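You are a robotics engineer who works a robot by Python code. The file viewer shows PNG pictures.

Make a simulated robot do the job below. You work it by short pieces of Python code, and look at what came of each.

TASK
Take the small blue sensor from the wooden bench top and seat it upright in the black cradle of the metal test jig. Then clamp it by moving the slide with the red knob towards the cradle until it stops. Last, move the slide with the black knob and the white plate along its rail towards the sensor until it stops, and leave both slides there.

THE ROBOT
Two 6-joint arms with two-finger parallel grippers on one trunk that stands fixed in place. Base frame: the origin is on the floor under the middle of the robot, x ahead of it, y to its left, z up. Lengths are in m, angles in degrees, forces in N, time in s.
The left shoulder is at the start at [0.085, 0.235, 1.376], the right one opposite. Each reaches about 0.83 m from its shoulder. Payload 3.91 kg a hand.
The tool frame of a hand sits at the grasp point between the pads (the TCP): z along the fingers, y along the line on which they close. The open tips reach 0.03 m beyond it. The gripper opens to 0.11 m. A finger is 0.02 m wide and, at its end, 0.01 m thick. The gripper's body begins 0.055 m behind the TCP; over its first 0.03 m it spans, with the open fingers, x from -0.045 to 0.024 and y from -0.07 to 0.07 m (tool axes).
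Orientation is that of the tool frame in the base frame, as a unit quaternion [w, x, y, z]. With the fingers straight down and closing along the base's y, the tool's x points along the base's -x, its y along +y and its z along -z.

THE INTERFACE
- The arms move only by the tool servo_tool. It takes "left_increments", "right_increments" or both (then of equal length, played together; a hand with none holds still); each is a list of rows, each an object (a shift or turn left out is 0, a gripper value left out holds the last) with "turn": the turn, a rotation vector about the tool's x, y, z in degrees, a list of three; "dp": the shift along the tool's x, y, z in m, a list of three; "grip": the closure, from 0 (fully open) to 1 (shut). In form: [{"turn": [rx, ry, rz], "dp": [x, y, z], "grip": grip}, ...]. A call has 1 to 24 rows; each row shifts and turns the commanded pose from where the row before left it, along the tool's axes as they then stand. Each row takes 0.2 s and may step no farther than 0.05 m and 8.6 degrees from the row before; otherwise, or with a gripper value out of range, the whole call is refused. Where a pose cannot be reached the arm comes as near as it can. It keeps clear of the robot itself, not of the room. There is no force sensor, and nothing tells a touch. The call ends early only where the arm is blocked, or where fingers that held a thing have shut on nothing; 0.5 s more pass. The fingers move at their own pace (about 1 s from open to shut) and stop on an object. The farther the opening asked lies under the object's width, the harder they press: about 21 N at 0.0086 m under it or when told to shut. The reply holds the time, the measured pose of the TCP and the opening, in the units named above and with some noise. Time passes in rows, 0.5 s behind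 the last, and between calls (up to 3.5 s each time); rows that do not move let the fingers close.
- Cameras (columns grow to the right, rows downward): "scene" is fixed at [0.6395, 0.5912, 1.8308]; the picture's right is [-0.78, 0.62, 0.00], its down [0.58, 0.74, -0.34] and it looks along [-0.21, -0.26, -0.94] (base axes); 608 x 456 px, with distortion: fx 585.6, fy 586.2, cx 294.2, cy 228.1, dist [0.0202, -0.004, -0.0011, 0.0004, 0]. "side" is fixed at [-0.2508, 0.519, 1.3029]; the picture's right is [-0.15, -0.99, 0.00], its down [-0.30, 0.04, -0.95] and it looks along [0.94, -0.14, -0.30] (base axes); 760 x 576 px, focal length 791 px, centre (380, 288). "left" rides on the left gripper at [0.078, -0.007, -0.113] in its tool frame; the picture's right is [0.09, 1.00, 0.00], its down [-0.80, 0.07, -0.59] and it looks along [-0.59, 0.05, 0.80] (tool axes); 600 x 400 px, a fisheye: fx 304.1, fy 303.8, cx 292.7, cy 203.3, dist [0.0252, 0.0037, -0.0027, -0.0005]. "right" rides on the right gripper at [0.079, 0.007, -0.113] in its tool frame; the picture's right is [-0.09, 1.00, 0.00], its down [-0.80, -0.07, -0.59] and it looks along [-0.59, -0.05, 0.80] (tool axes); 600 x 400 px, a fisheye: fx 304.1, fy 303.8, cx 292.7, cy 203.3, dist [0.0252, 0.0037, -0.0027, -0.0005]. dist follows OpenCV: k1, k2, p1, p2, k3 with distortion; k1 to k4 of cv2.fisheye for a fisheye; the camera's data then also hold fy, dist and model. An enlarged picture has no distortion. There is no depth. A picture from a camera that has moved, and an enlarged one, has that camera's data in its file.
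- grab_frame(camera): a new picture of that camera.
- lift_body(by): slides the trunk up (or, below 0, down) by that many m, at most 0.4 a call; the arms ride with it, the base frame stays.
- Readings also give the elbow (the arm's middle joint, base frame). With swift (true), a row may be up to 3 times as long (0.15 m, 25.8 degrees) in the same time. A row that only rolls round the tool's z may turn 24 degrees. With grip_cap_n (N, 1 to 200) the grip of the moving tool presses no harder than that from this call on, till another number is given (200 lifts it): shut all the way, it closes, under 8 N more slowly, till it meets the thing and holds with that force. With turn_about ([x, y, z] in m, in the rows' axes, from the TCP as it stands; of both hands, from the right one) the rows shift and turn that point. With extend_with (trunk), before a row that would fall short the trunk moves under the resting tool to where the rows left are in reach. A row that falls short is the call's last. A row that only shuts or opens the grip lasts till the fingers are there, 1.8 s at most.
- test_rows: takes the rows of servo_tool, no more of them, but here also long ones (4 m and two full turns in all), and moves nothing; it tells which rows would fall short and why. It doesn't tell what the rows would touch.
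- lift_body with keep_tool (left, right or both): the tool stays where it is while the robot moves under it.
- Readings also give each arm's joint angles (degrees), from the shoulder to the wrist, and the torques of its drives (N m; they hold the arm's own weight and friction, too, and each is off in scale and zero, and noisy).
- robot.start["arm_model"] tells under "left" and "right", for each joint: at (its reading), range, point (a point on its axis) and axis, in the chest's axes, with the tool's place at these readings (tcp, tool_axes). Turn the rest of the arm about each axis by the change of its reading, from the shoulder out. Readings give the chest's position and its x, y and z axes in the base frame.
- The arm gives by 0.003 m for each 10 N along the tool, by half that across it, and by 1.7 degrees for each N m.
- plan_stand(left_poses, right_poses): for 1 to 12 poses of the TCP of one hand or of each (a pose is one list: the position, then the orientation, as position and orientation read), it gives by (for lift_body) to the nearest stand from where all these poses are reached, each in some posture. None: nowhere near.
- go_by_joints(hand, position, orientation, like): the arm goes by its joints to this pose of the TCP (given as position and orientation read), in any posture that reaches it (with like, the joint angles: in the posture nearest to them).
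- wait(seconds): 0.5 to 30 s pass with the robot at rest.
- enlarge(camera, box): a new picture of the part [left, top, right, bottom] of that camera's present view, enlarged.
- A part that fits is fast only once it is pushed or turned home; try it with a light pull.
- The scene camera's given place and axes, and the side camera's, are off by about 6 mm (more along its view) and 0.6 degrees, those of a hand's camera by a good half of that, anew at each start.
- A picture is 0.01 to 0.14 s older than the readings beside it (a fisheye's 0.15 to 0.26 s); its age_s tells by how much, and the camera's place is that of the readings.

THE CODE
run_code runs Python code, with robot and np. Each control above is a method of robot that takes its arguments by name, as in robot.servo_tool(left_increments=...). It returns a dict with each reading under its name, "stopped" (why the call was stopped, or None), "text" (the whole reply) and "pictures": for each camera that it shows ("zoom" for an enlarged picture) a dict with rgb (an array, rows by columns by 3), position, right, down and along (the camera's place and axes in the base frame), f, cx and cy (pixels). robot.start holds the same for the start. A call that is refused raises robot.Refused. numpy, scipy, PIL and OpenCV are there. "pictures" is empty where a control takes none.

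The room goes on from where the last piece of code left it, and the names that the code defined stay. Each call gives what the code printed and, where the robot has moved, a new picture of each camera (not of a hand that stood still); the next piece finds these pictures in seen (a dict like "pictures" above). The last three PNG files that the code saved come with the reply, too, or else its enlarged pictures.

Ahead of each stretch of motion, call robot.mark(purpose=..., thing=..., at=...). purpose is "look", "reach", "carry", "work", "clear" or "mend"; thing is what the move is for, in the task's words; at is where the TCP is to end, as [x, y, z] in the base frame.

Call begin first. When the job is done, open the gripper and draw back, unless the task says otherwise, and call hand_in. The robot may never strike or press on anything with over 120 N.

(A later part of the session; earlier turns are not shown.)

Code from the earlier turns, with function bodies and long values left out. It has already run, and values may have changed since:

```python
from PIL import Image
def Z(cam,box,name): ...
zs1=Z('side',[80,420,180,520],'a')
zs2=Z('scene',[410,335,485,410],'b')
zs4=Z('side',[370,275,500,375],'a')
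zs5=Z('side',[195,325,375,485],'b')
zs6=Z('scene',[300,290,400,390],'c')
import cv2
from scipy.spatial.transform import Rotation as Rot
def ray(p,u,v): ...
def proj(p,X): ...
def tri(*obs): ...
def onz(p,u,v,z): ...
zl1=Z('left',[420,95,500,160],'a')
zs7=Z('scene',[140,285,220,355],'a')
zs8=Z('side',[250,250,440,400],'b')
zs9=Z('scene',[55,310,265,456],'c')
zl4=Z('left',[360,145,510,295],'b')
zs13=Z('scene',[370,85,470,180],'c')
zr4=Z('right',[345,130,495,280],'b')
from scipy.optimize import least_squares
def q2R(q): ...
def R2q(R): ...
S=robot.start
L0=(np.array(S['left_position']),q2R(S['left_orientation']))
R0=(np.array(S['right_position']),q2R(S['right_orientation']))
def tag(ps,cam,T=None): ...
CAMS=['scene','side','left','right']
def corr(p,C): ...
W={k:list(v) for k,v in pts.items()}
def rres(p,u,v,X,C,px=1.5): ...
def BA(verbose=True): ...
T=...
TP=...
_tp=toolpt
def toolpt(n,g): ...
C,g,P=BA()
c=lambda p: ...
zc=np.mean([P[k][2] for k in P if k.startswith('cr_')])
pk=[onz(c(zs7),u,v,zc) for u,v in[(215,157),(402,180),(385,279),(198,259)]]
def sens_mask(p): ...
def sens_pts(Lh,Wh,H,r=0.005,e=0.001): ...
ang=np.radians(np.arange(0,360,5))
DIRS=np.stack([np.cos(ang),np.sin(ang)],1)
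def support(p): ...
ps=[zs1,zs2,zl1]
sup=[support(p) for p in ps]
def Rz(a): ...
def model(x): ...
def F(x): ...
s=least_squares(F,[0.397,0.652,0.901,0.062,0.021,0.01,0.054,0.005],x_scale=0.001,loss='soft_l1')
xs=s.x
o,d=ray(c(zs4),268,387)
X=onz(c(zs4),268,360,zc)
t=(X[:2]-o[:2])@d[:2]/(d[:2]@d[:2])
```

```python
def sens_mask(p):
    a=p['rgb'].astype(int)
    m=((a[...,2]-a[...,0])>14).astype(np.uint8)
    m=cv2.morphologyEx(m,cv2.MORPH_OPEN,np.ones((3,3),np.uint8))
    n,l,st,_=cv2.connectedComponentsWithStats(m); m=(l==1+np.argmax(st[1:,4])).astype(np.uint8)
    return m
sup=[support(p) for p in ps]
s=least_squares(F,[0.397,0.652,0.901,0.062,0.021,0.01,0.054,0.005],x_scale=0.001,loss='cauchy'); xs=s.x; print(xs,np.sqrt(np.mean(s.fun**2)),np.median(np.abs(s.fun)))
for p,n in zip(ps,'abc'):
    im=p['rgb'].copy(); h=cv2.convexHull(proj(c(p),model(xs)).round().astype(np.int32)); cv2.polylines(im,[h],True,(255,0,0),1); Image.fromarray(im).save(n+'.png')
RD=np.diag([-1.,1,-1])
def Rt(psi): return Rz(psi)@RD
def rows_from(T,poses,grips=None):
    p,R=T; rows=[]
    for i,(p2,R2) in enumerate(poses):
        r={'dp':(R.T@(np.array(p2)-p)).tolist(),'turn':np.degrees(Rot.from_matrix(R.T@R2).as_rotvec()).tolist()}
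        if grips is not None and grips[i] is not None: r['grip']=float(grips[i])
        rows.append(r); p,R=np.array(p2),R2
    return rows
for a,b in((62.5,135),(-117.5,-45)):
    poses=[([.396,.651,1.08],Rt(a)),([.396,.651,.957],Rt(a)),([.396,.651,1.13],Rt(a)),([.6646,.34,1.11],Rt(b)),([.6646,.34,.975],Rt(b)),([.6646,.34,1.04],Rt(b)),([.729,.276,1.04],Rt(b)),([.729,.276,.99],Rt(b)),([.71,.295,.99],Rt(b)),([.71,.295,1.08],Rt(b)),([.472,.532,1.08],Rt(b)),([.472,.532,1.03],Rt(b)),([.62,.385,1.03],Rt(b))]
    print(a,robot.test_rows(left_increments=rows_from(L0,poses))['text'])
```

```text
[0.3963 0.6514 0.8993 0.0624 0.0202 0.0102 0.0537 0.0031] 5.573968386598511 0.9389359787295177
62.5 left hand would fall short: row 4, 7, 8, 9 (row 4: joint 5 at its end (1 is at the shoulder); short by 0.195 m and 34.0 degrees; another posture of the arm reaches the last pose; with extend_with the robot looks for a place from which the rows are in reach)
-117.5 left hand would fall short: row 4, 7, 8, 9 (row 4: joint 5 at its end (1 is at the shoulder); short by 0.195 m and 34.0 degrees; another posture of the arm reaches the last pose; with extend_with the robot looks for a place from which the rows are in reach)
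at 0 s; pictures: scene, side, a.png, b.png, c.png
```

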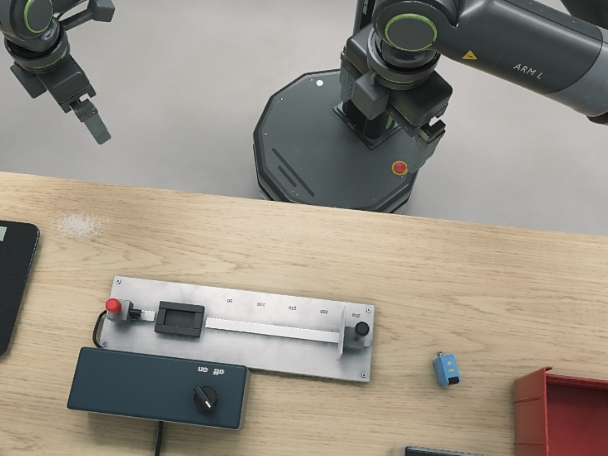

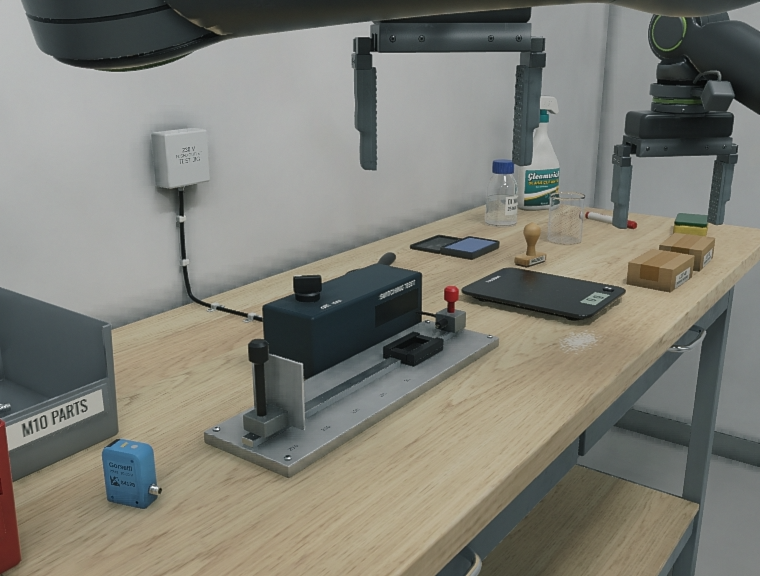

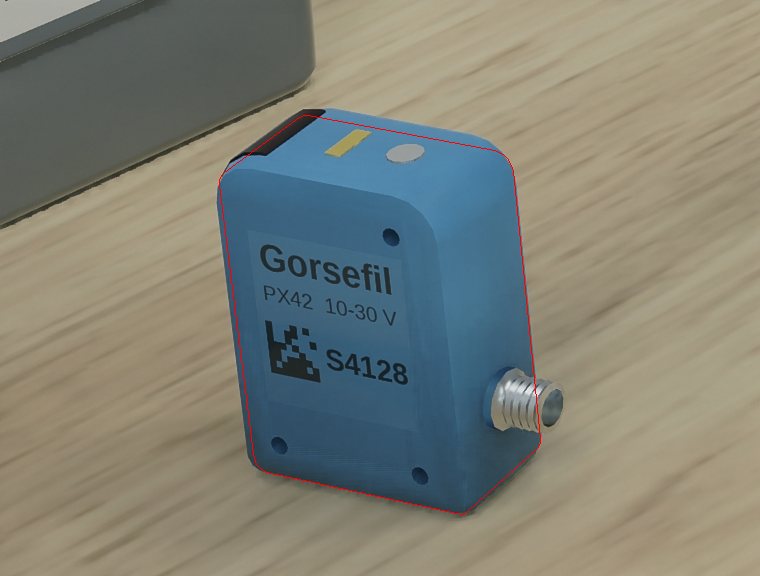

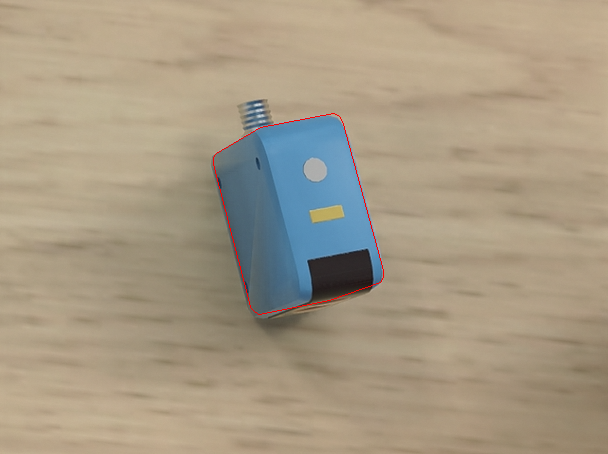

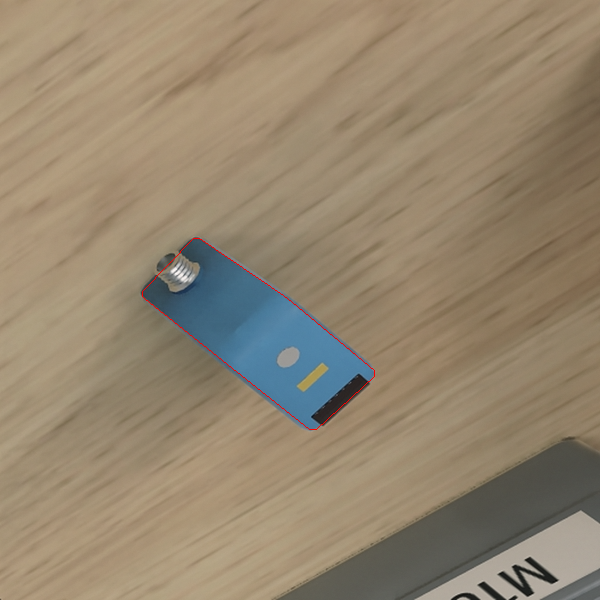

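```python
AM=S['arm_model']
CH=(np.array(S['chest position']),np.array(S['chest axes']).T)
def fk(q,hand='left',dz=0,full=False,CHs=None):
    m=AM[hand]; R=np.eye(3); t=np.zeros(3); J=[]
    for i in range(7):
        pt=np.array(m['point'][i]); J.append(R@pt+t)
        a=np.array(m['axis'][i])
        if i==2: continue
        Ri=Rot.from_rotvec(a/np.linalg.norm(a)*np.radians(q[i]-m['at'][i])).as_matrix()
        t=t+R@(pt-Ri@pt); R=R@Ri
    ch=CHs or CH
    w=lambda x:ch[0]+[0,0,dz]+ch[1]@x
    p=w(R@np.array(m['tcp'])+t); Rr=ch[1]@R@np.array(m['tool_axes']).T
    return (p,Rr,[w(j) for j in J]) if full else (p,Rr)
print(fk(S['left_joint angles']),L0)
IDX=[0,1,3,4,5,6]
def ik(p,R,q0,hand='left',dz=0):
    def f(x):
        q=np.zeros(7);q[IDX]=x; a,b=fk(q,hand,dz)
        return np.r_[(a-p)*5,Rot.from_matrix(R.T@b).as_rotvec()]
    s=least_squares(f,np.array(q0,float)[IDX],method='lm'); q=np.zeros(7);q[IDX]=s.x
    return q,np.linalg.norm(s.fun)
def track(way,q0,dz=0,hand='left',p0=None,psi0=0,n=8):
    q=np.array(q0,float); p=np.array(p0); psi=psi0; rg=np.array(AM[hand]['range'])
    for p2,ps2 in way:
        mm=999
        for t in np.linspace(0,1,n+1)[1:]:
            q,e=ik(p+(np.array(p2)-p)*t,Rt(psi+(ps2-psi)*t),q,hand,dz)
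            mm=min(mm,np.minimum(q-rg[:,0],rg[:,1]-q)[IDX].min())
        print(p2,ps2,q.round(0),round(e,4),'margin',round(mm),'elbow',fk(q,hand,dz,True)[2][3].round(2))
        p=np.array(p2);psi=ps2
a,b=62.4,135
way=[([.396,.651,1.08],a),([.396,.651,.957],a),([.396,.651,1.05],a),([.6646,.34,1.03],b),([.6646,.34,.975],b),([.729,.276,1.03],b),([.729,.276,.99],b),([.71,.295,1.07],b),([.472,.532,1.07],b),([.472,.532,1.03],b),([.62,.385,1.03],b)]
for dz in(0.06,0,-0.1,-0.2):
    print(dz); track(way,S['left_joint angles'],dz,p0=L0[0]+[0,0,dz])
```

```text
(array([0.3335, 0.3761, 1.2385]), array([[-1.    ,  0.0009,  0.003 ],
       [ 0.0009,  1.    ,  0.0024],
       [-0.003 ,  0.0024, -1.    ]])) (array([0.3394, 0.3794, 1.2361]), array([[-1.   , -0.002, -0.002],
       [-0.002,  1.   , -0.002],
       [ 0.002, -0.002, -1.   ]]))
0.06
[0.396, 0.651, 1.08] 62.4 [  6.  65.   0.  70.  65. -87.  46.] 0.0 margin 16 elbow [0.12 0.55 1.29]
[0.396, 0.651, 0.957] 62.4 [ 11.  52.   0.  51.  53. -76.  35.] 0.0 margin 29 elbow [0.16 0.51 1.23]
[0.396, 0.651, 1.05] 62.4 [  7.  62.   0.  67.  62. -85.  44.] 0.0 margin 30 elbow [0.13 0.54 1.27]
[0.6646, 0.34, 1.03] 135 [ 51.  19.   0.  35.  17. -88. 130.] 0.0 margin 17 elbow [0.38 0.31 1.25]
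[0.6646, 0.34, 0.975] 135 [ 59.  17.   0.   7.  17. -68. 126.] 0.0083 margin 5 elbow [0.41 0.29 1.29]
[0.729, 0.276, 1.03] 135 [ 66.  13.   0.   7.  14. -69. 132.] 0.1219 margin 5 elbow [0.42 0.25 1.33]
[0.729, 0.276, 0.99] 135 [ 63.  12.   0.   7.  14. -64. 132.] 0.1787 margin 5 elbow [0.42 0.25 1.31]
[0.71, 0.295, 1.07] 135 [ 69.  16.   0.   7.  15. -76. 130.] 0.013 margin 5 elbow [0.43 0.27 1.35]
[0.472, 0.532, 1.07] 135 [ 17.  50.   0.  79.  49. -99. 131.] 0.0 margin 11 elbow [0.19 0.5  1.23]
[0.472, 0.532, 1.03] 135 [ 16.  46.   0.  75.  45. -95. 128.] 0.0 margin 16 elbow [0.19 0.48 1.21]
[0.62, 0.385, 1.03] 135 [ 41.  24.   0.  52.  22. -95. 130.] 0.0 margin 17 elbow [0.33 0.35 1.21]
0
[0.396, 0.651, 1.08] 62.4 [  5.  73.   0.  75.  72. -90.  50.] 0.0 margin 16 elbow [0.12 0.57 1.27]
[0.396, 0.651, 0.957] 62.4 [  8.  58.   0.  62.  58. -83.  41.] 0.0 margin 25 elbow [0.14 0.53 1.19]
[0.396, 0.651, 1.05] 62.4 [  5.  69.   0.  73.  68. -89.  48.] 0.0 margin 26 elbow [0.12 0.56 1.25]
[0.6646, 0.34, 1.03] 135 [ 51.  21.   0.  47.  19. -99. 133.] 0.0 margin 8 elbow [0.38 0.32 1.19]
[0.6646, 0.34, 0.975] 135 [ 51.  19.   0.  37.  17. -89. 131.] 0.0 margin 17 elbow [0.38 0.31 1.19]
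[0.729, 0.276, 1.03] 135 [ 71.  14.   0.   7.  15. -77. 132.] 0.0542 margin 5 elbow [0.43 0.26 1.3 ]
[0.729, 0.276, 0.99] 135 [ 68.  14.   0.   7.  14. -72. 132.] 0.097 margin 5 elbow [0.43 0.25 1.28]
[0.71, 0.295, 1.07] 135 [ 65.  17.   0.  28.  16. -94. 133.] 0.0 margin 5 elbow [0.42 0.28 1.26]
[0.472, 0.532, 1.07] 135 [  19.   55.    0.   85.   55. -105.  135.] 0.0 margin 3 elbow [0.19 0.52 1.2 ]
[0.472, 0.532, 1.03] 135 [  17.   52.    0.   81.   51. -101.  132.] 0.0 margin 10 elbow [0.19 0.5  1.18]
[0.62, 0.385, 1.03] 135 [  42.   27.    0.   61.   24. -105.  133.] 0.0 margin 8 elbow [0.34 0.36 1.16]
-0.1
[0.396, 0.651, 1.08] 62.4 [  6.  85.   0.  79.  84. -95.  53.] 0.0 margin 16 elbow [0.11 0.58 1.25]
[0.396, 0.651, 0.957] 62.4 [  5.  70.   0.  74.  69. -89.  48.] 0.0 margin 21 elbow [0.12 0.56 1.16]
[0.396, 0.651, 1.05] 62.4 [  6.  81.   0.  78.  81. -94.  52.] 0.0 margin 21 elbow [0.11 0.58 1.23]
[0.6646, 0.34, 1.03] 135 [  56.   24.    0.   56.   21. -113.  135.] 0.0 margin -4 elbow [0.39 0.33 1.12]
[0.6646, 0.34, 0.975] 135 [  52.   22.    0.   52.   20. -106.  134.] 0.0 margin 3 elbow [0.38 0.33 1.1 ]
[0.729, 0.276, 1.03] 135 [ 74.  17.   0.  19.  15. -94. 134.] 0.0 margin 10 elbow [0.44 0.26 1.22]
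[0.729, 0.276, 0.99] 135 [ 76.  16.   0.   7.  15. -84. 132.] 0.0069 margin 5 elbow [0.44 0.26 1.23]
[0.71, 0.295, 1.07] 135 [ 96.  20.   0. -24.  14. -74. 126.] 0.0 margin -26 elbow [0.44 0.25 1.36]
[0.472, 0.532, 1.07] 135 [116.  59.   0. -75. -10. -44. 103.] 0.0 margin -77 elbow [0.31 0.43 1.48]
[0.472, 0.532, 1.03] 135 [109.  56.   0. -74.  -2. -40.  98.] 0.0 margin -77 elbow [0.34 0.43 1.46]
[0.62, 0.385, 1.03] 135 [103.  30.   0. -55.  13. -53. 112.] 0.0 margin -75 elbow [0.42 0.29 1.41]
-0.2
[0.396, 0.651, 1.08] 62.4 [  15.   92.    0.   76.   89. -105.   52.] 0.0 margin 10 elbow [0.12 0.58 1.2 ]
[0.396, 0.651, 0.957] 62.4 [  6.  82.   0.  78.  81. -94.  52.] 0.0 margin 12 elbow [0.11 0.58 1.13]
[0.396, 0.651, 1.05] 62.4 [  11.   91.    0.   78.   89. -101.   53.] 0.0 margin 14 elbow [0.12 0.58 1.19]
[0.6646, 0.34, 1.03] 135 [  64.   27.    0.   58.   23. -123.  136.] 0.0 margin -14 elbow [0.41 0.34 1.08]
[0.6646, 0.34, 0.975] 135 [  59.   25.    0.   58.   22. -118.  136.] 0.0 margin -8 elbow [0.4  0.34 1.05]
[0.729, 0.276, 1.03] 135 [  81.   19.    0.   24.   16. -105.  134.] 0.0 margin -2 elbow [0.44 0.27 1.16]
[0.729, 0.276, 0.99] 135 [  77.   18.    0.   25.   16. -102.  134.] 0.0 margin 10 elbow [0.44 0.27 1.14]
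[0.71, 0.295, 1.07] 135 [  78.   22.    0.   36.   18. -116.  135.] 0.0 margin -1 elbow [0.44 0.29 1.15]
[0.472, 0.532, 1.07] 135 [  37.   68.    0.   88.   70. -125.  143.] 0.0 margin -19 elbow [0.23 0.55 1.1 ]
[0.472, 0.532, 1.03] 135 [  31.   67.    0.   89.   69. -120.  142.] 0.0 margin -9 elbow [0.22 0.55 1.08]
[0.62, 0.385, 1.03] 135 [  57.   34.    0.   70.   31. -128.  138.] 0.0 margin -15 elbow [0.38 0.39 1.05]
at 0 s; pictures: none, as the robot has not moved
```

```python
from scipy.interpolate import CubicSpline, BPoly
from scipy.spatial.transform import Slerp
def ease(t): return t-np.sin(2*np.pi*t)/(2*np.pi)*0.8
def bez(ctrl,n,R1,R2,rot_span=(0,1)):
    ctrl=np.array(ctrl,float); B=BPoly(ctrl[:,None,:],[0,1]); u=np.linspace(0,1,400); X=B(u)
    sl=np.r_[0,np.cumsum(np.linalg.norm(np.diff(X,axis=0),axis=1))]
    sp=Slerp([0,1],Rot.from_matrix([R1,R2])); out=[]
    for t in np.linspace(0,1,n+1)[1:]:
        p=B(np.interp(ease(t)*sl[-1],sl,u))
        tr=np.clip((t-rot_span[0])/(rot_span[1]-rot_span[0]),0,1)
        out.append((p,sp(np.clip(ease(tr),0,1)).as_matrix()))
    return out
def check(poses,q0,show=True):
    q=np.array(q0,float)
    for p,R in poses:
        q,e=ik(p,R,q)
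        if show: print(np.round(p,3),q.round(0),round(e,4))
    return q
def mx(rows): return max(np.linalg.norm(r['dp']) for r in rows),max(np.linalg.norm(r['turn']) for r in rows)
SP=np.array([0.3963,0.6514,0.950]); CP=np.array([0.6646,0.3399,0.970])
hov=SP+[0,0,0.06]
p1=bez([L0[0],[0.37,0.53,1.21],hov+[0,0,0.12],hov],14,L0[1],Rt(62.4))
q=check(p1,S['left_joint angles'])
p2=bez([SP,SP+[0,0,0.19],[0.42,0.61,1.14],[0.61,0.395,1.07],CP+[0,0,0.08],CP+[0,0,0.03]],20,Rt(62.4),Rt(135),(0.15,0.9))
print();q=check(p2,q)
r1=rows_from(L0,p1); print(mx(r1),mx(rows_from((SP,Rt(62.4)),p2)))
print(robot.test_rows(left_increments=rows_from(L0,[p1[6],p1[-1],(SP,Rt(62.4))]+p2+[(CP,Rt(135))]))['text'])
sc=dict(S['pictures']['scene']);tag([sc],'scene');sd=dict(S['pictures']['side']);tag([sd],'side');lf=dict(S['pictures']['left']);tag([lf],'left',L0)
print('red bin',tri((c(sc),546,369),(c(lf),531,93)),onz(c(sc),514,381,0.9))
print('grey bin',tri((c(sd),108,322),(c(zl4),408,324)))
```

```text
[0.341 0.385 1.235] [  16.   83.    0.  132.   96. -106.   49.] 0.0
[0.343 0.396 1.233] [  13.   86.    0.  130.   96. -102.   48.] 0.0
[0.346 0.413 1.229] [  8.  92.   0. 128.  97. -95.  46.] 0.0
[0.352 0.439 1.222] [ -3. 104.   0. 123. 101. -80.  42.] 0.0
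[0.359 0.474 1.211] [ -9. 107.   0. 117. 102. -75.  40.] 0.0156
[0.367 0.515 1.194] [-15. 107.   0. 109. 102. -71.  39.] 0.008
[0.376 0.557 1.169] [-34. 120.   0. 100. 117. -53.  32.] 0.0
[0.384 0.594 1.139] [-51. 129.   0.  90. 138. -42.  22.] 0.0
[0.39  0.623 1.104] [-66. 136.   0.  80. 160. -37.  10.] 0.0
[0.394 0.64  1.071] [-78. 141.   0.  72. 178. -36.   2.] 0.0
[0.396 0.648 1.045] [-86. 145.   0.  67. 190. -37.  -1.] 0.0
[0.396 0.651 1.027] [-90. 147.   0.  64. 196. -38.  -2.] 0.0
[0.396 0.651 1.016] [-93. 148.   0.  62. 200. -38.  -2.] 0.0
[0.396 0.651 1.01 ] [-94. 149.   0.  61. 202. -38.  -2.] 0.0

[0.396 0.651 0.956] [-107.  155.    0.   52.  215.  -40.   -7.] 0.0
[0.396 0.651 0.964] [-105.  154.    0.   53.  213.  -40.   -7.] 0.0
[0.397 0.651 0.976] [-102.  153.    0.   56.  211.  -39.   -6.] 0.0
[0.397 0.65  0.993] [-98. 151.   0.  59. 206. -38.  -3.] 0.0
[0.399 0.648 1.017] [-92. 148.   0.  63. 199. -37.   3.] 0.0
[0.404 0.641 1.047] [-85. 146.   0.  67. 189. -37.  12.] 0.0
[0.416 0.625 1.077] [-77. 144.   0.  72. 179. -37.  25.] 0.0
[0.44  0.595 1.096] [-72. 147.   0.  75. 175. -38.  38.] 0.0
[0.47  0.559 1.101] [-71. 153.   0.  76. 178. -38.  49.] 0.0
[0.502 0.522 1.098] [-72. 159.   0.  74. 183. -38.  59.] 0.0
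[0.534 0.485 1.09 ] [-74. 166.   0.  71. 188. -40.  69.] 0.0
[0.564 0.451 1.08 ] [-77. 172.   0.  66. 193. -42.  80.] 0.0
[0.592 0.42  1.069] [-80. 177.   0.  59. 195. -45.  91.] 0.0
[0.615 0.393 1.058] [-84. 181.   0.  52. 197. -49. 100.] 0.0
[0.635 0.372 1.046] [-88. 184.   0.  44. 198. -52. 108.] 0.0
[0.649 0.356 1.035] [-93. 187.   0.  35. 198. -56. 114.] 0.0
[0.658 0.347 1.023] [-97. 188.   0.  25. 197. -60. 119.] 0.0
[0.663 0.342 1.013] [-103.  189.    0.   15.  197.  -65.  122.] 0.0
[0.664 0.34  1.006] [-107.  189.    0.    7.  197.  -68.  123.] 0.0086
[0.665 0.34  1.   ] [-107.  189.    0.    7.  197.  -67.  123.] 0.0164
(np.float64(0.049231685388045864), np.float64(7.889864011413652)) (np.float64(0.04907054664360718), np.float64(8.683754532879126))
left hand would fall short: row 1 (row 1: the arm can't take that pose from this posture; short by 0.12 m and 20.0 degrees; another posture of the arm reaches the last pose; with extend_with the robot looks for a place from which the rows are in reach)
red bin (array([0.2982, 0.733 , 0.9731]), [0.0016, 0.0016]) [0.3188 0.7287 0.9   ]
grey bin (array([0.5168, 0.6803, 1.0305]), [0.0002, 0.0002])
at 0 s; pictures: scene, side
```

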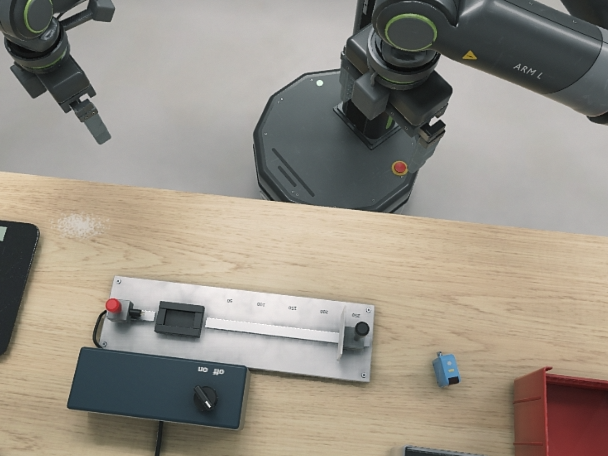

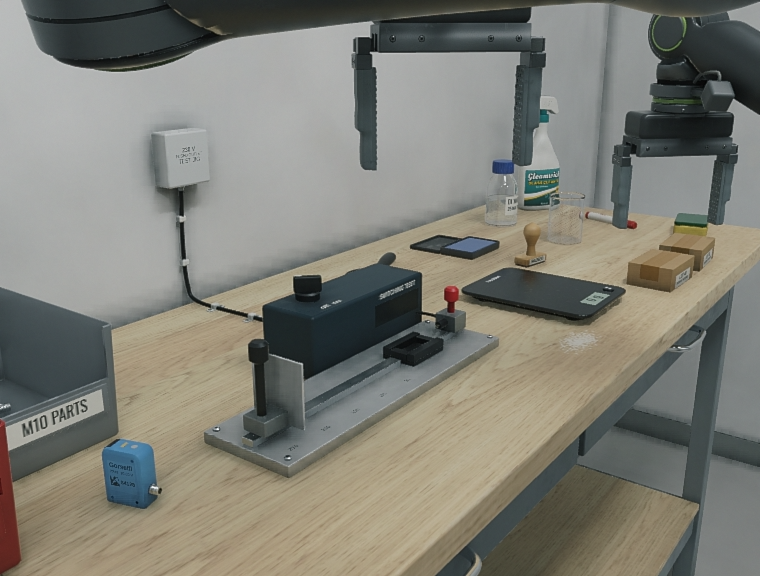

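```python
p1=bez([L0[0],[0.355,0.44,1.14],hov+[-0.002,-0.01,0.07],hov],15,L0[1],Rt(62.4))
q=check(p1,S['left_joint angles'])
p2=bez([SP,SP+[0,0,0.19],[0.42,0.61,1.14],[0.61,0.395,1.07],CP+[0,0,0.08],CP+[0,0,0.03]],21,Rt(62.4),Rt(135),(0.15,0.9))
print();q=check(p2,q)
r1=rows_from(L0,p1); print(mx(r1),mx(rows_from((SP,Rt(62.4)),p2)))
print(robot.test_rows(left_increments=r1)['text'])
print(robot.test_rows(left_increments=rows_from(L0,[p1[6],p1[-1],(SP,Rt(62.4))]+p2[2:]+[(CP,Rt(135))]))['text'])
```

```text
[0.34  0.382 1.232] [  17.   81.    0.  133.   95. -107.   50.] 0.0
[0.341 0.387 1.225] [  15.   82.    0.  132.   94. -106.   50.] 0.0
[0.344 0.397 1.214] [  11.   83.    0.  131.   92. -103.   49.] 0.0
[0.347 0.412 1.198] [  7.  85.   0. 128.  90. -98.  49.] 0.0
[0.352 0.435 1.179] [  2.  86.   0. 124.  88. -93.  49.] 0.0
[0.358 0.464 1.157] [ -3.  86.   0. 119.  85. -90.  49.] 0.0
[0.366 0.499 1.135] [ -5.  84.   0. 112.  83. -88.  48.] 0.0
[0.373 0.536 1.113] [ -5.  81.   0. 104.  80. -88.  48.] 0.0
[0.38  0.571 1.091] [ -3.  77.   0.  96.  77. -88.  47.] 0.0
[0.386 0.601 1.07 ] [ -1.  73.   0.  87.  73. -89.  46.] 0.0
[0.391 0.624 1.052] [  2.  70.   0.  80.  70. -89.  45.] 0.0
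[0.394 0.639 1.036] [  4.  67.   0.  75.  67. -88.  45.] 0.0
[0.395 0.647 1.023] [  5.  66.   0.  72.  65. -87.  45.] 0.0
[0.396 0.65  1.015] [  6.  65.   0.  70.  64. -87.  45.] 0.0
[0.396 0.651 1.01 ] [  6.  64.   0.  69.  64. -87.  45.] 0.0

[0.396 0.651 0.956] [  8.  58.   0.  62.  58. -82.  41.] 0.0
[0.396 0.651 0.963] [  8.  59.   0.  63.  59. -83.  41.] 0.0
[0.396 0.651 0.974] [  7.  60.   0.  65.  60. -84.  42.] 0.0
[0.397 0.65  0.99 ] [  7.  62.   0.  67.  61. -85.  45.] 0.0
[0.398 0.649 1.011] [  6.  64.   0.  70.  63. -87.  48.] 0.0
[0.402 0.644 1.038] [  6.  67.   0.  73.  66. -89.  53.] 0.0
[0.411 0.632 1.068] [  8.  69.   0.  76.  68. -92.  60.] 0.0
[0.43  0.607 1.091] [ 12.  68.   0.  80.  66. -97.  70.] 0.0
[0.457 0.575 1.1  ] [  18.   63.    0.   82.   62. -103.   80.] 0.0
[0.487 0.539 1.1  ] [  23.   56.    0.   82.   55. -108.   89.] 0.0
[0.517 0.504 1.095] [  28.   49.    0.   81.   48. -111.   98.] 0.0
[0.547 0.47  1.086] [  33.   42.    0.   78.   41. -113.  106.] 0.0
[0.575 0.438 1.076] [  37.   36.    0.   73.   34. -112.  113.] 0.0
[0.6   0.41  1.065] [  40.   32.    0.   68.   29. -110.  120.] 0.0
[0.621 0.387 1.054] [  43.   28.    0.   63.   25. -108.  124.] 0.0
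[0.638 0.368 1.043] [  46.   25.    0.   57.   22. -105.  128.] 0.0
[0.651 0.354 1.032] [  48.   23.    0.   52.   20. -101.  130.] 0.0
[0.659 0.346 1.022] [ 49.  21.   0.  48.  19. -98. 131.] 0.0
[0.663 0.342 1.013] [ 50.  20.   0.  45.  18. -96. 132.] 0.0
[0.664 0.34  1.006] [ 50.  20.   0.  43.  18. -95. 132.] 0.0
[0.665 0.34  1.   ] [ 51.  20.   0.  42.  18. -94. 132.] 0.0
(np.float64(0.04352623429207693), np.float64(7.450039187351269)) (np.float64(0.04699396805014124), np.float64(8.207166407755507))
every row is in reach
every row is in reach
at 0 s; pictures: scene, side
```

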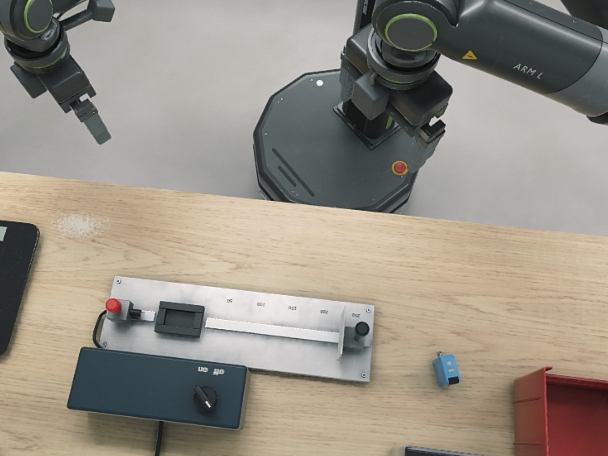

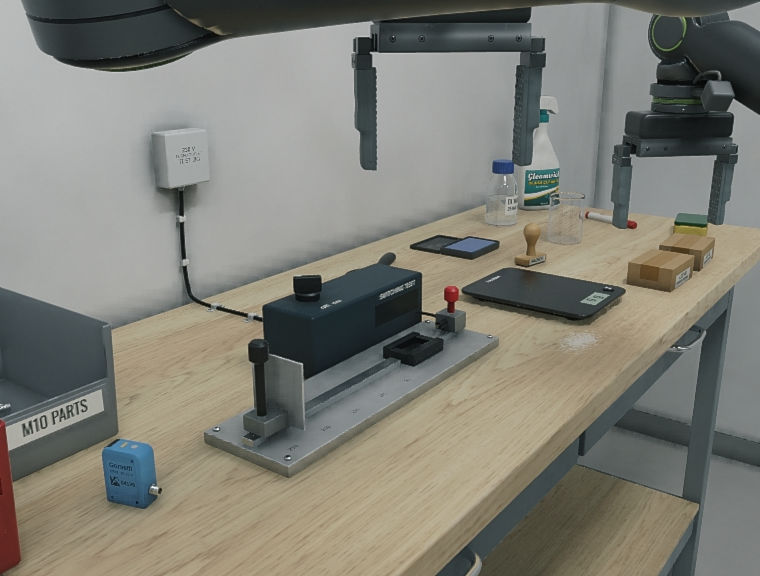

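```python
def pose(r): return np.array(r['left_position']),q2R(r['left_orientation'])
CMD=L0
def go(poses,grips=None,base=None,**kw):
    global CMD,last,T
    rows=rows_from(base or CMD,poses,grips)
    last=robot.servo_tool(left_increments=rows,**kw)
    CMD=(np.array(poses[-1][0]),poses[-1][1]); T=pose(last)
    print(last['text']); print('err mm',(T[0]-CMD[0])*1000,'deg',np.degrees(Rot.from_matrix(T[1]@CMD[1].T).as_rotvec()))
    return last
robot.mark(purpose='reach',thing='small blue sensor',at=SP.tolist())
go(p1,[None]*3+[0.55]*12)
```

```text
time_s: 4.2
left_position: [0.3935, 0.6508, 1.0099]
left_orientation: [0.001, -0.515, 0.857, 0.0]
left_finger_gap: 0.0493
left_joint angles: [3.5, 65.6, 0.0, 72.4, 65.6, -85.6, 46.9]
left_joint torques: [6.44, 14.09, -0.07, 1.63, 0.19, -0.1, -0.06]
left_elbow: [0.1118, 0.5509, 1.233]
right_position: [0.5978, 0.0471, 1.1166]
right_orientation: [0.0, 0.0, 1.0, -0.001]
right_finger_gap: 0.11
right_joint angles: [58.0, -19.7, 0.0, 60.2, -5.2, -115.5, 26.2]
right_joint torques: [16.8, -1.6, -0.5, 5.81, -0.04, -0.03, 0.04]
right_elbow: [0.3511, -0.0784, 1.2036]
left joints allow a turn about the tool's z of: [210.0, -120.0]
trunk travel left (down, up): [-0.87, 0.07]
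chest position: [0.0044, 0.0036, 1.3752]
chest axes: [[1.0, 0.0, -0.0037], [0.0, 1.0, -0.0031], [0.0037, 0.0031, 1.0]]
err mm [-2.8 -0.6 -0.1] deg [ 0.0594 -0.098  -0.3939]
at 4 s; pictures: scene, left, side
```

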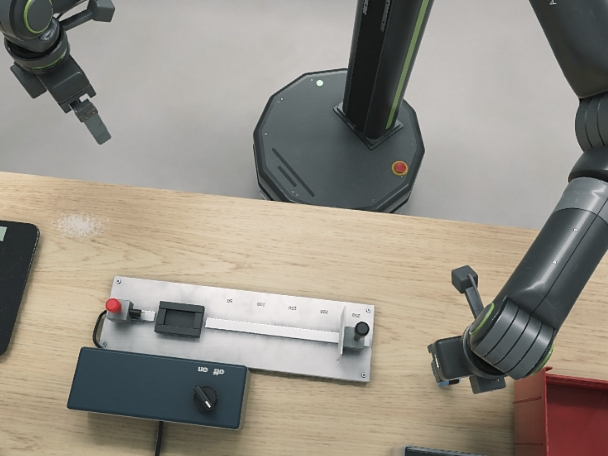

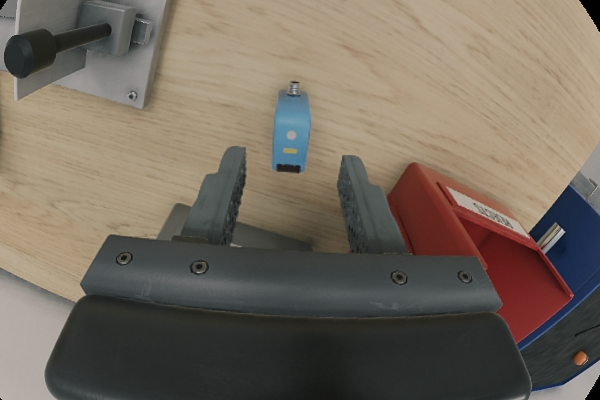

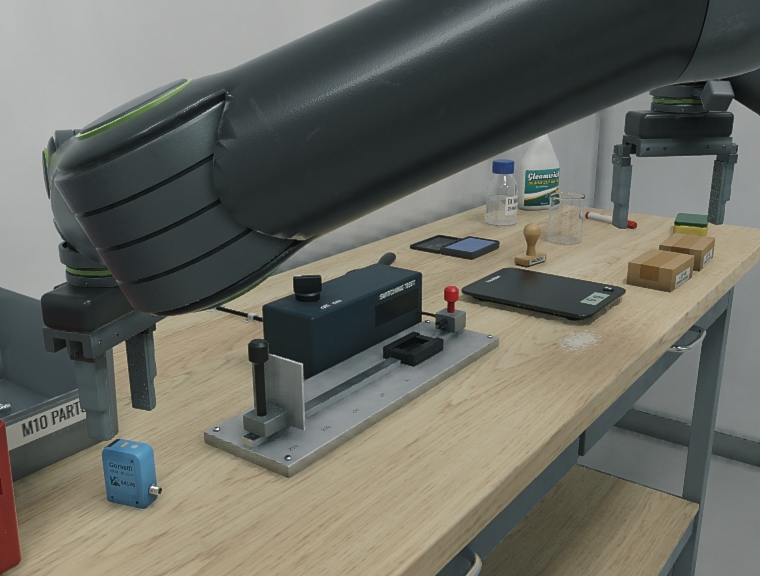

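```python
CAMT=(L0[1].T@(lf['position']-L0[0]),L0[1].T@np.stack([lf['right'],lf['down'],lf['along']],1));print(CAMT)
def ZZ(cam,box,name,marks=None):
    r=robot.enlarge(camera=cam,box=box); p=r['pictures']['zoom']; tag([p],cam,T if cam=='left' else (R0 if cam=='right' else None))
    im=p['rgb'].copy()
    if marks is not None:
        for u,v in proj(c(p),np.array(marks)):
            if abs(u)<3000 and abs(v)<3000: cv2.drawMarker(im,(int(round(u)),int(round(v))),(255,0,255),cv2.MARKER_CROSS,9,1)
    Image.fromarray(im).save(name+'.png'); return p
M=list(P.values())
za=ZZ('left',[235,70,350,185],'a',M); zb=ZZ('left',[0,0,170,130],'b',M)
print(za['position'],T[0]+T[1]@CAMT[0])
tips=lambda T,gap:[T[0]+T[1]@np.array([sx*.0094,sy*(gap/2+.0008),.03]) for sx in(-1,1) for sy in(-1,1)]
zc_=ZZ('side',[30,300,200,515],'c',M+tips(T,.0493))
print(robot.grab_frame(camera='left')['text'])
```

```text
(array([ 0.0798, -0.0066, -0.1126]), array([[ 0.0858, -0.8015, -0.5919],
       [ 0.9963,  0.0679,  0.0525],
       [-0.0018, -0.5941,  0.8043]]))
[0.3622 0.578  1.1233] [0.3616 0.5771 1.1224]
taken
at 4 s; pictures: a.png, b.png, c.png
```

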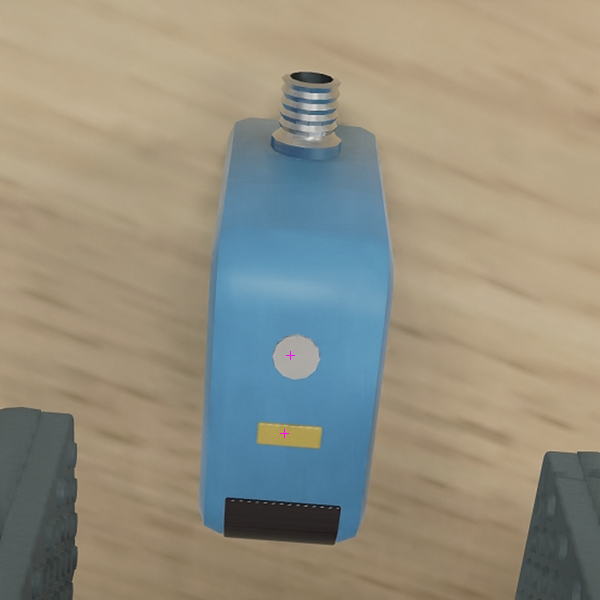

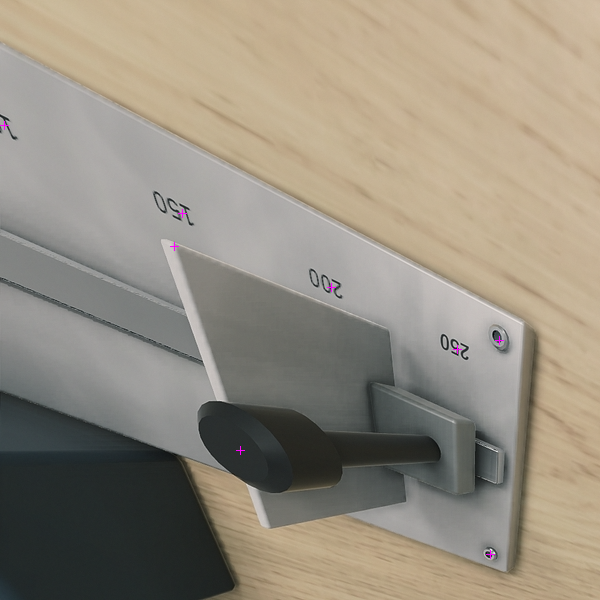

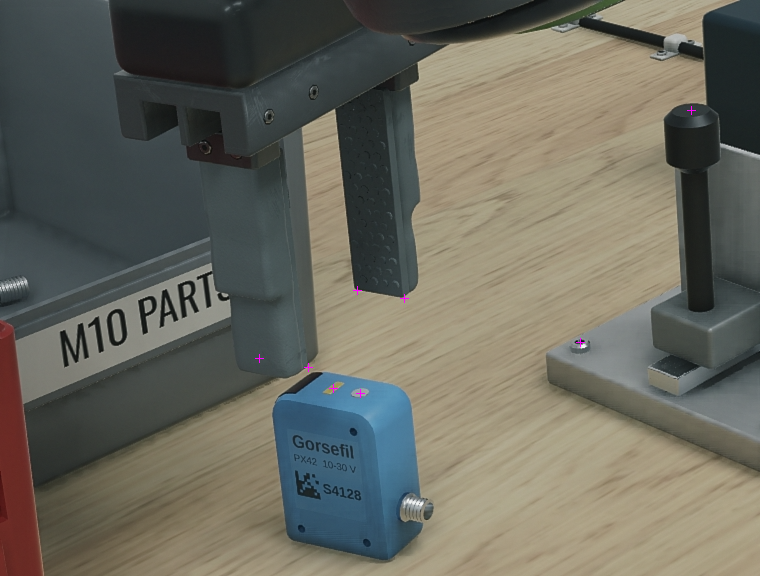

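```python
W['sens_btn'].append((za,296.5,357));W['sens_led'].append((za,289.5,435.5))
W['screw_near_blk'].append((zb,497,336));W['screw_far_blk'].append((zb,489,554));W['n250'].append((zb,455,347));W['n200'].append((zb,326,283));W['n150'].append((zb,173,209));W['blktop'].append((zb,233,450))
C,g,P=BA(False)
print(P['sens_btn'],P['sens_led'],P['blktop'])
SP=np.array([0.3961,0.6515,0.950])
robot.mark(purpose='reach',thing='small blue sensor',at=SP.tolist())
pp=bez([T[0],SP+[0,0,0.035],SP],6,T[1],Rt(62.4))
go(pp+[pp[-1]],[None]*6+[1.0],base=T)
za2=ZZ('left',[210,110,380,280],'a',list(P.values()))
zc2=ZZ('side',[30,350,200,520],'c',list(P.values())+tips(T,last['left_finger_gap']))
```

```text
[0.3924 0.6446 0.9566] [0.3973 0.654  0.9564] [0.472  0.5325 1.0192]
time_s: 6.8
left_position: [0.3975, 0.6514, 0.951]
left_orientation: [-0.001, -0.519, 0.855, 0.001]
left_finger_gap: 0.0212
left_joint angles: [6.9, 57.9, 0.0, 63.2, 58.2, -82.3, 41.6]
left_joint torques: [6.29, 13.3, 0.32, 2.1, 0.26, -0.17, -0.02]
left_elbow: [0.1296, 0.5328, 1.1976]
right_position: [0.5979, 0.0471, 1.1166]
right_orientation: [0.0, 0.0, 1.0, -0.001]
right_finger_gap: 0.11
right_joint angles: [58.0, -19.7, 0.0, 60.2, -5.2, -115.5, 26.2]
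right_joint torques: [17.04, -1.4, -0.58, 5.54, 0.0, -0.01, 0.05]
right_elbow: [0.3511, -0.0784, 1.2036]
left joints allow a turn about the tool's z of: [210.0, -130.0]
trunk travel left (down, up): [-0.87, 0.07]
chest position: [0.0045, 0.0035, 1.3753]
chest axes: [[1.0, 0.0, -0.0038], [0.0, 1.0, -0.003], [0.0038, 0.003, 1.0]]
err mm [ 1.4 -0.1  1. ] deg [0.0386 0.1573 0.117 ]
at 7 s; pictures: scene, left, side, a.png, c.png
```

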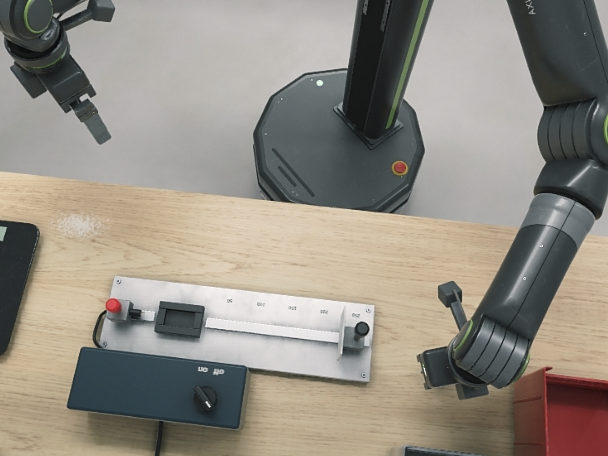

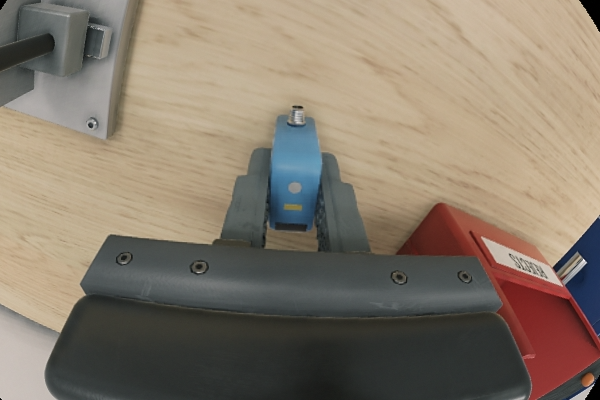

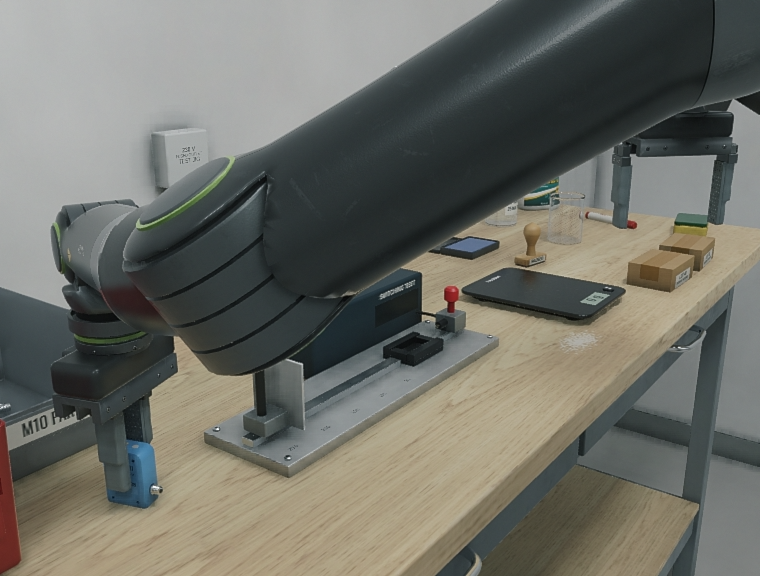

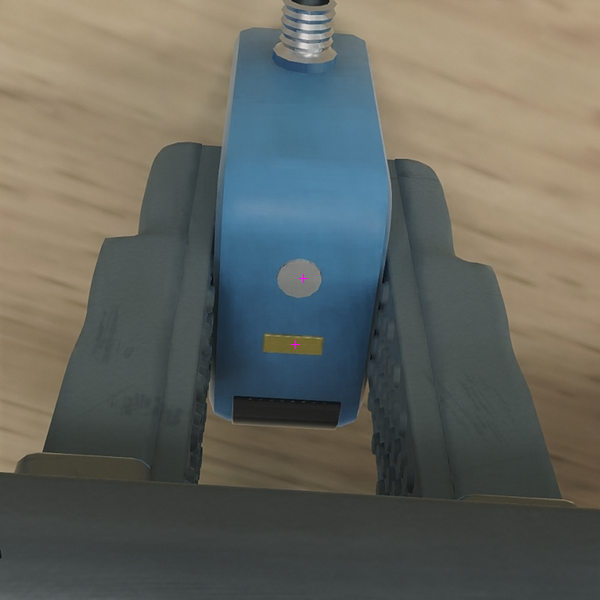

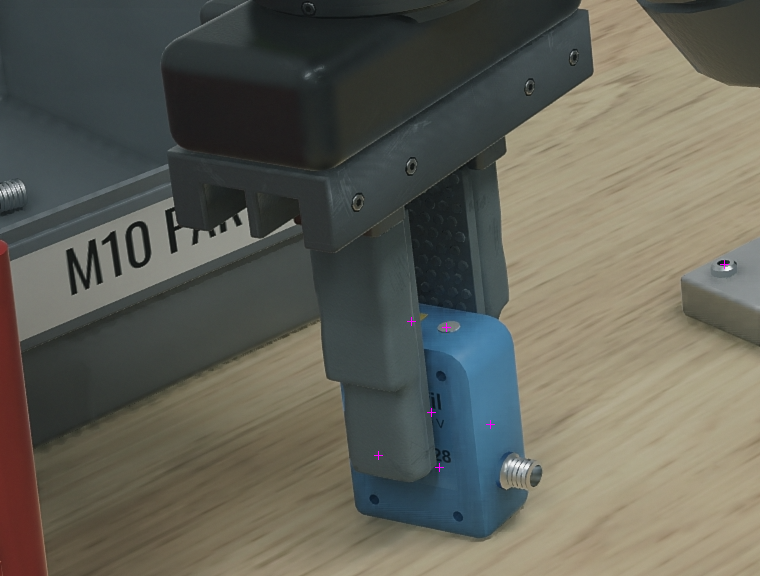

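```python
TG=T
robot.mark(purpose='carry',thing='small blue sensor',at=CP.tolist())
p2=bez([T[0],T[0]+[0,0,0.19],[0.42,0.61,1.14],[0.61,0.395,1.065],CP+[0,0,0.08],CP+[0,0,0.022]],22,T[1],Rt(135),(0.15,0.9))
rr=rows_from(T,p2);print(mx(rr)); t=robot.test_rows(left_increments=rr)['text'];print(t)
if t.startswith('every'):
    go(p2,base=T)
    za3=ZZ('left',[205,50,395,240],'a',list(P.values()))
    zc3=ZZ('side',[360,270,490,375],'c',list(P.values())+tips(T,last['left_finger_gap']))
    zb3=ZZ('scene',[110,260,240,360],'b',list(P.values()))
```

```text
(np.float64(0.04490155577861903), np.float64(7.885428309979139))
every row is in reach
time_s: 12.1
left_position: [0.6651, 0.3415, 0.9919]
left_orientation: [0.001, 0.925, -0.38, 0.0]
left_finger_gap: 0.0212
left_joint angles: [48.8, 19.9, 0.0, 45.0, 18.1, -94.5, 132.4]
left_joint torques: [18.41, 5.88, 0.13, 4.88, 0.25, -0.16, -0.03]
left_elbow: [0.3714, 0.322, 1.1848]
right_position: [0.5981, 0.0471, 1.1165]
right_orientation: [0.0, 0.0, 1.0, -0.001]
right_finger_gap: 0.11
right_joint angles: [57.9, -20.0, 0.0, 60.5, -5.5, -115.7, 26.2]
right_joint torques: [16.92, -1.25, -0.21, 5.67, -0.04, -0.03, 0.03]
right_elbow: [0.3473, -0.0753, 1.2039]
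left joints allow a turn about the tool's z of: [300.0, -40.0]
trunk travel left (down, up): [-0.87, 0.07]
chest position: [0.0073, 0.0028, 1.3749]
chest axes: [[1.0, 0.0, -0.0054], [0.0, 1.0, -0.0017], [0.0054, 0.0017, 1.0]]
err mm [ 0.5  1.6 -0.1] deg [-0.1059  0.0439  0.3332]
at 12 s; pictures: scene, left, side, a.png, c.png, b.png
```

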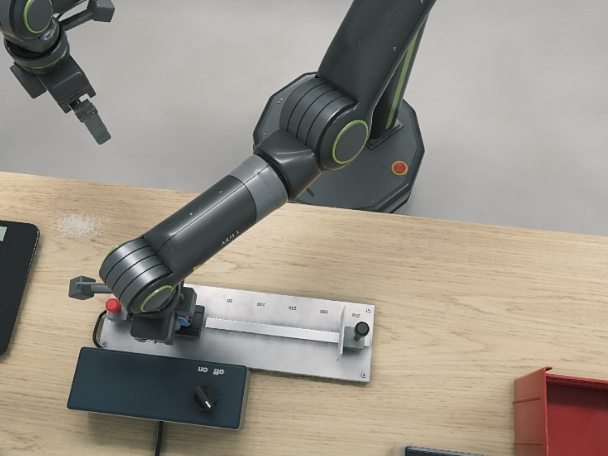

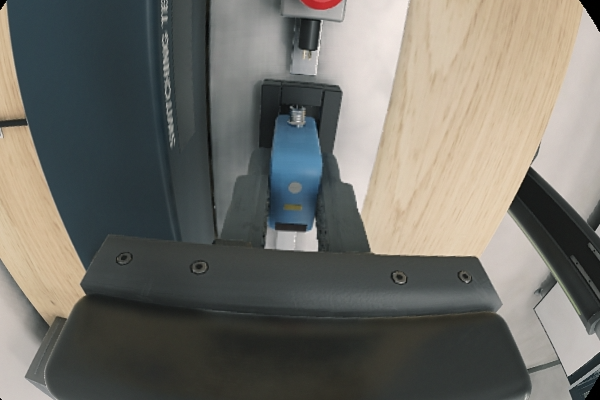

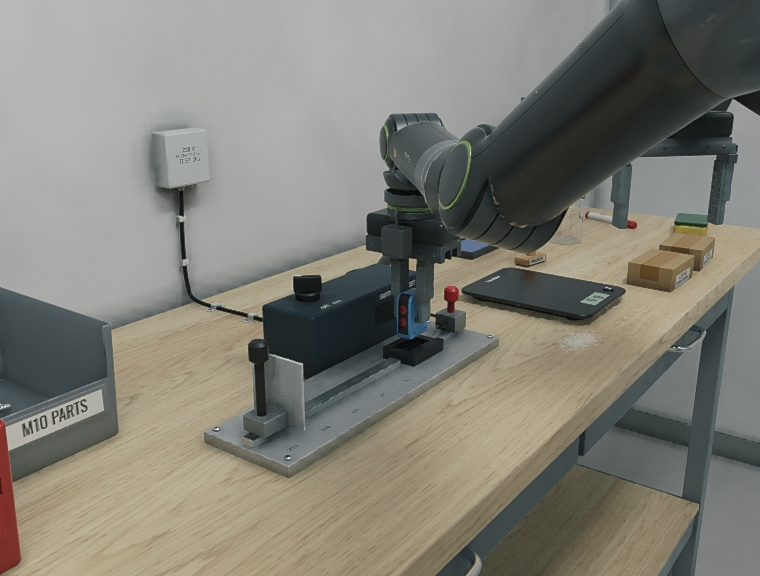

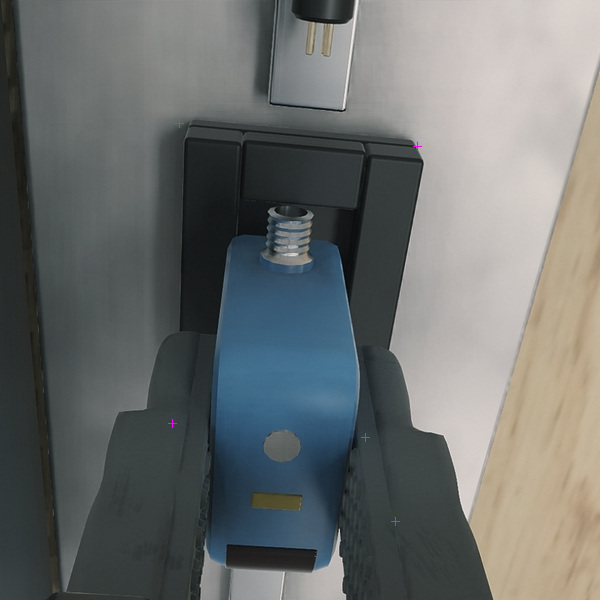

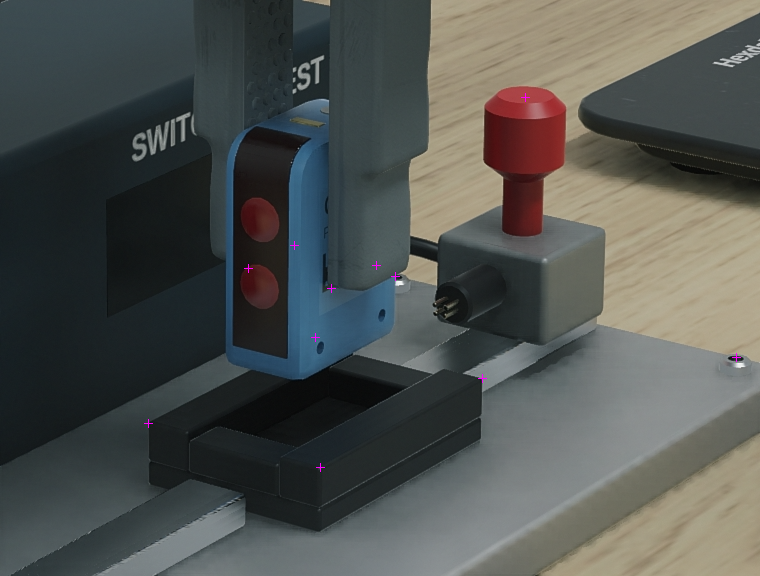

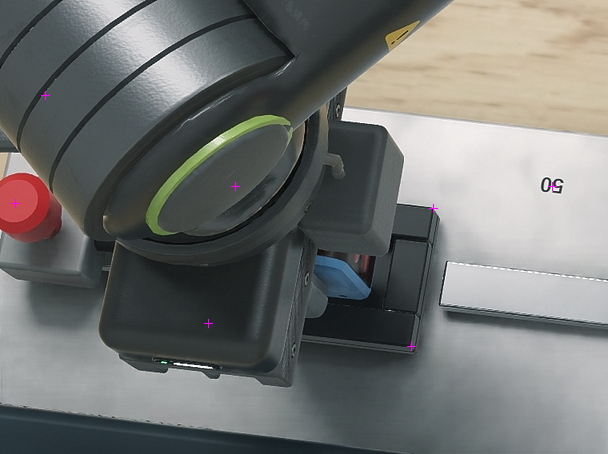

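```python
def campose_avg(n=8):
    ps_=[robot.grab_frame(camera='left')['pictures']['left'] for _ in range(n)]
    return np.array([np.r_[p['position'],p['along']] for p in ps_])
A=campose_avg(4);print(A); print(T[0]+T[1]@CAMT[0],T[1]@CAMT[1][:,2], T[0]+T[1]@np.array([.078,-.007,-.113]))
def boxlines(cx,hx,hy,z0,z1,yaw):
    cs=[np.array([cx[0],cx[1],0])+Rz(yaw)@np.array([a*hx,b*hy,0]) for a,b in((1,1),(1,-1),(-1,-1),(-1,1))]
    Ls=[]
    for i in range(4):
        for z in{z0,z1}: Ls.append((cs[i]+[0,0,z],cs[(i+1)%4]+[0,0,z]))
        Ls.append((cs[i]+[0,0,z0],cs[i]+[0,0,z1]))
    return Ls
def draw(p,groups,name,gam=0.6,sc=1.5):
    im=(255*(p['rgb']/255.)**gam).astype(np.uint8); im=cv2.resize(im,None,fx=sc,fy=sc,interpolation=cv2.INTER_CUBIC)
    for Ls,col in groups:
        for a,b in Ls:
            uv=((proj(c(p),np.array([a,b]))+.5)*sc-.5).round().astype(int); cv2.line(im,tuple(map(int,uv[0])),tuple(map(int,uv[1])),col,1,cv2.LINE_AA)
    Image.fromarray(im).save(name+'.png')
CC=np.mean([P[k] for k in P if k.startswith('cr_')],0);print(CC)
sT=TG[1].T@(np.array([0.3961,0.6515,0.901])-TG[0]);print(sT); sT[1]=0
sb=T[0]+T[1]@sT;print(sb)
za4=ZZ('left',[245,55,355,165],'a');zc4=ZZ('side',[378,285,450,370],'c');zb4=ZZ('scene',[150,285,225,350],'b')
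G=[(boxlines(CC,.0345,.024,.9135,.9295,135)+boxlines(CC,.0225,.012,.9295,.9295,135),(255,0,255)),(boxlines(sb,.021,.0105,sb[2],sb[2]+.055,135.3),(255,255,0))]
draw(za4,G,'a');draw(zb4,G,'b');draw(zc4,G,'c')
```

```text
[[ 0.7243  0.2919  1.1065 -0.4576  0.3768 -0.8054]
 [ 0.7243  0.2919  1.1065 -0.4576  0.3768 -0.8054]
 [ 0.7243  0.2919  1.1065 -0.4576  0.3768 -0.8054]
 [ 0.7243  0.2919  1.1065 -0.4576  0.3768 -0.8054]]
[0.7266 0.2903 1.1046] [-0.4585  0.3773 -0.8047] [0.7256 0.2919 1.1049]
[0.664  0.34   0.9292]
[0.0005 0.0012 0.05  ]
[0.6654 0.341  0.9419]
at 12 s; pictures: a.png, b.png, c.png
```

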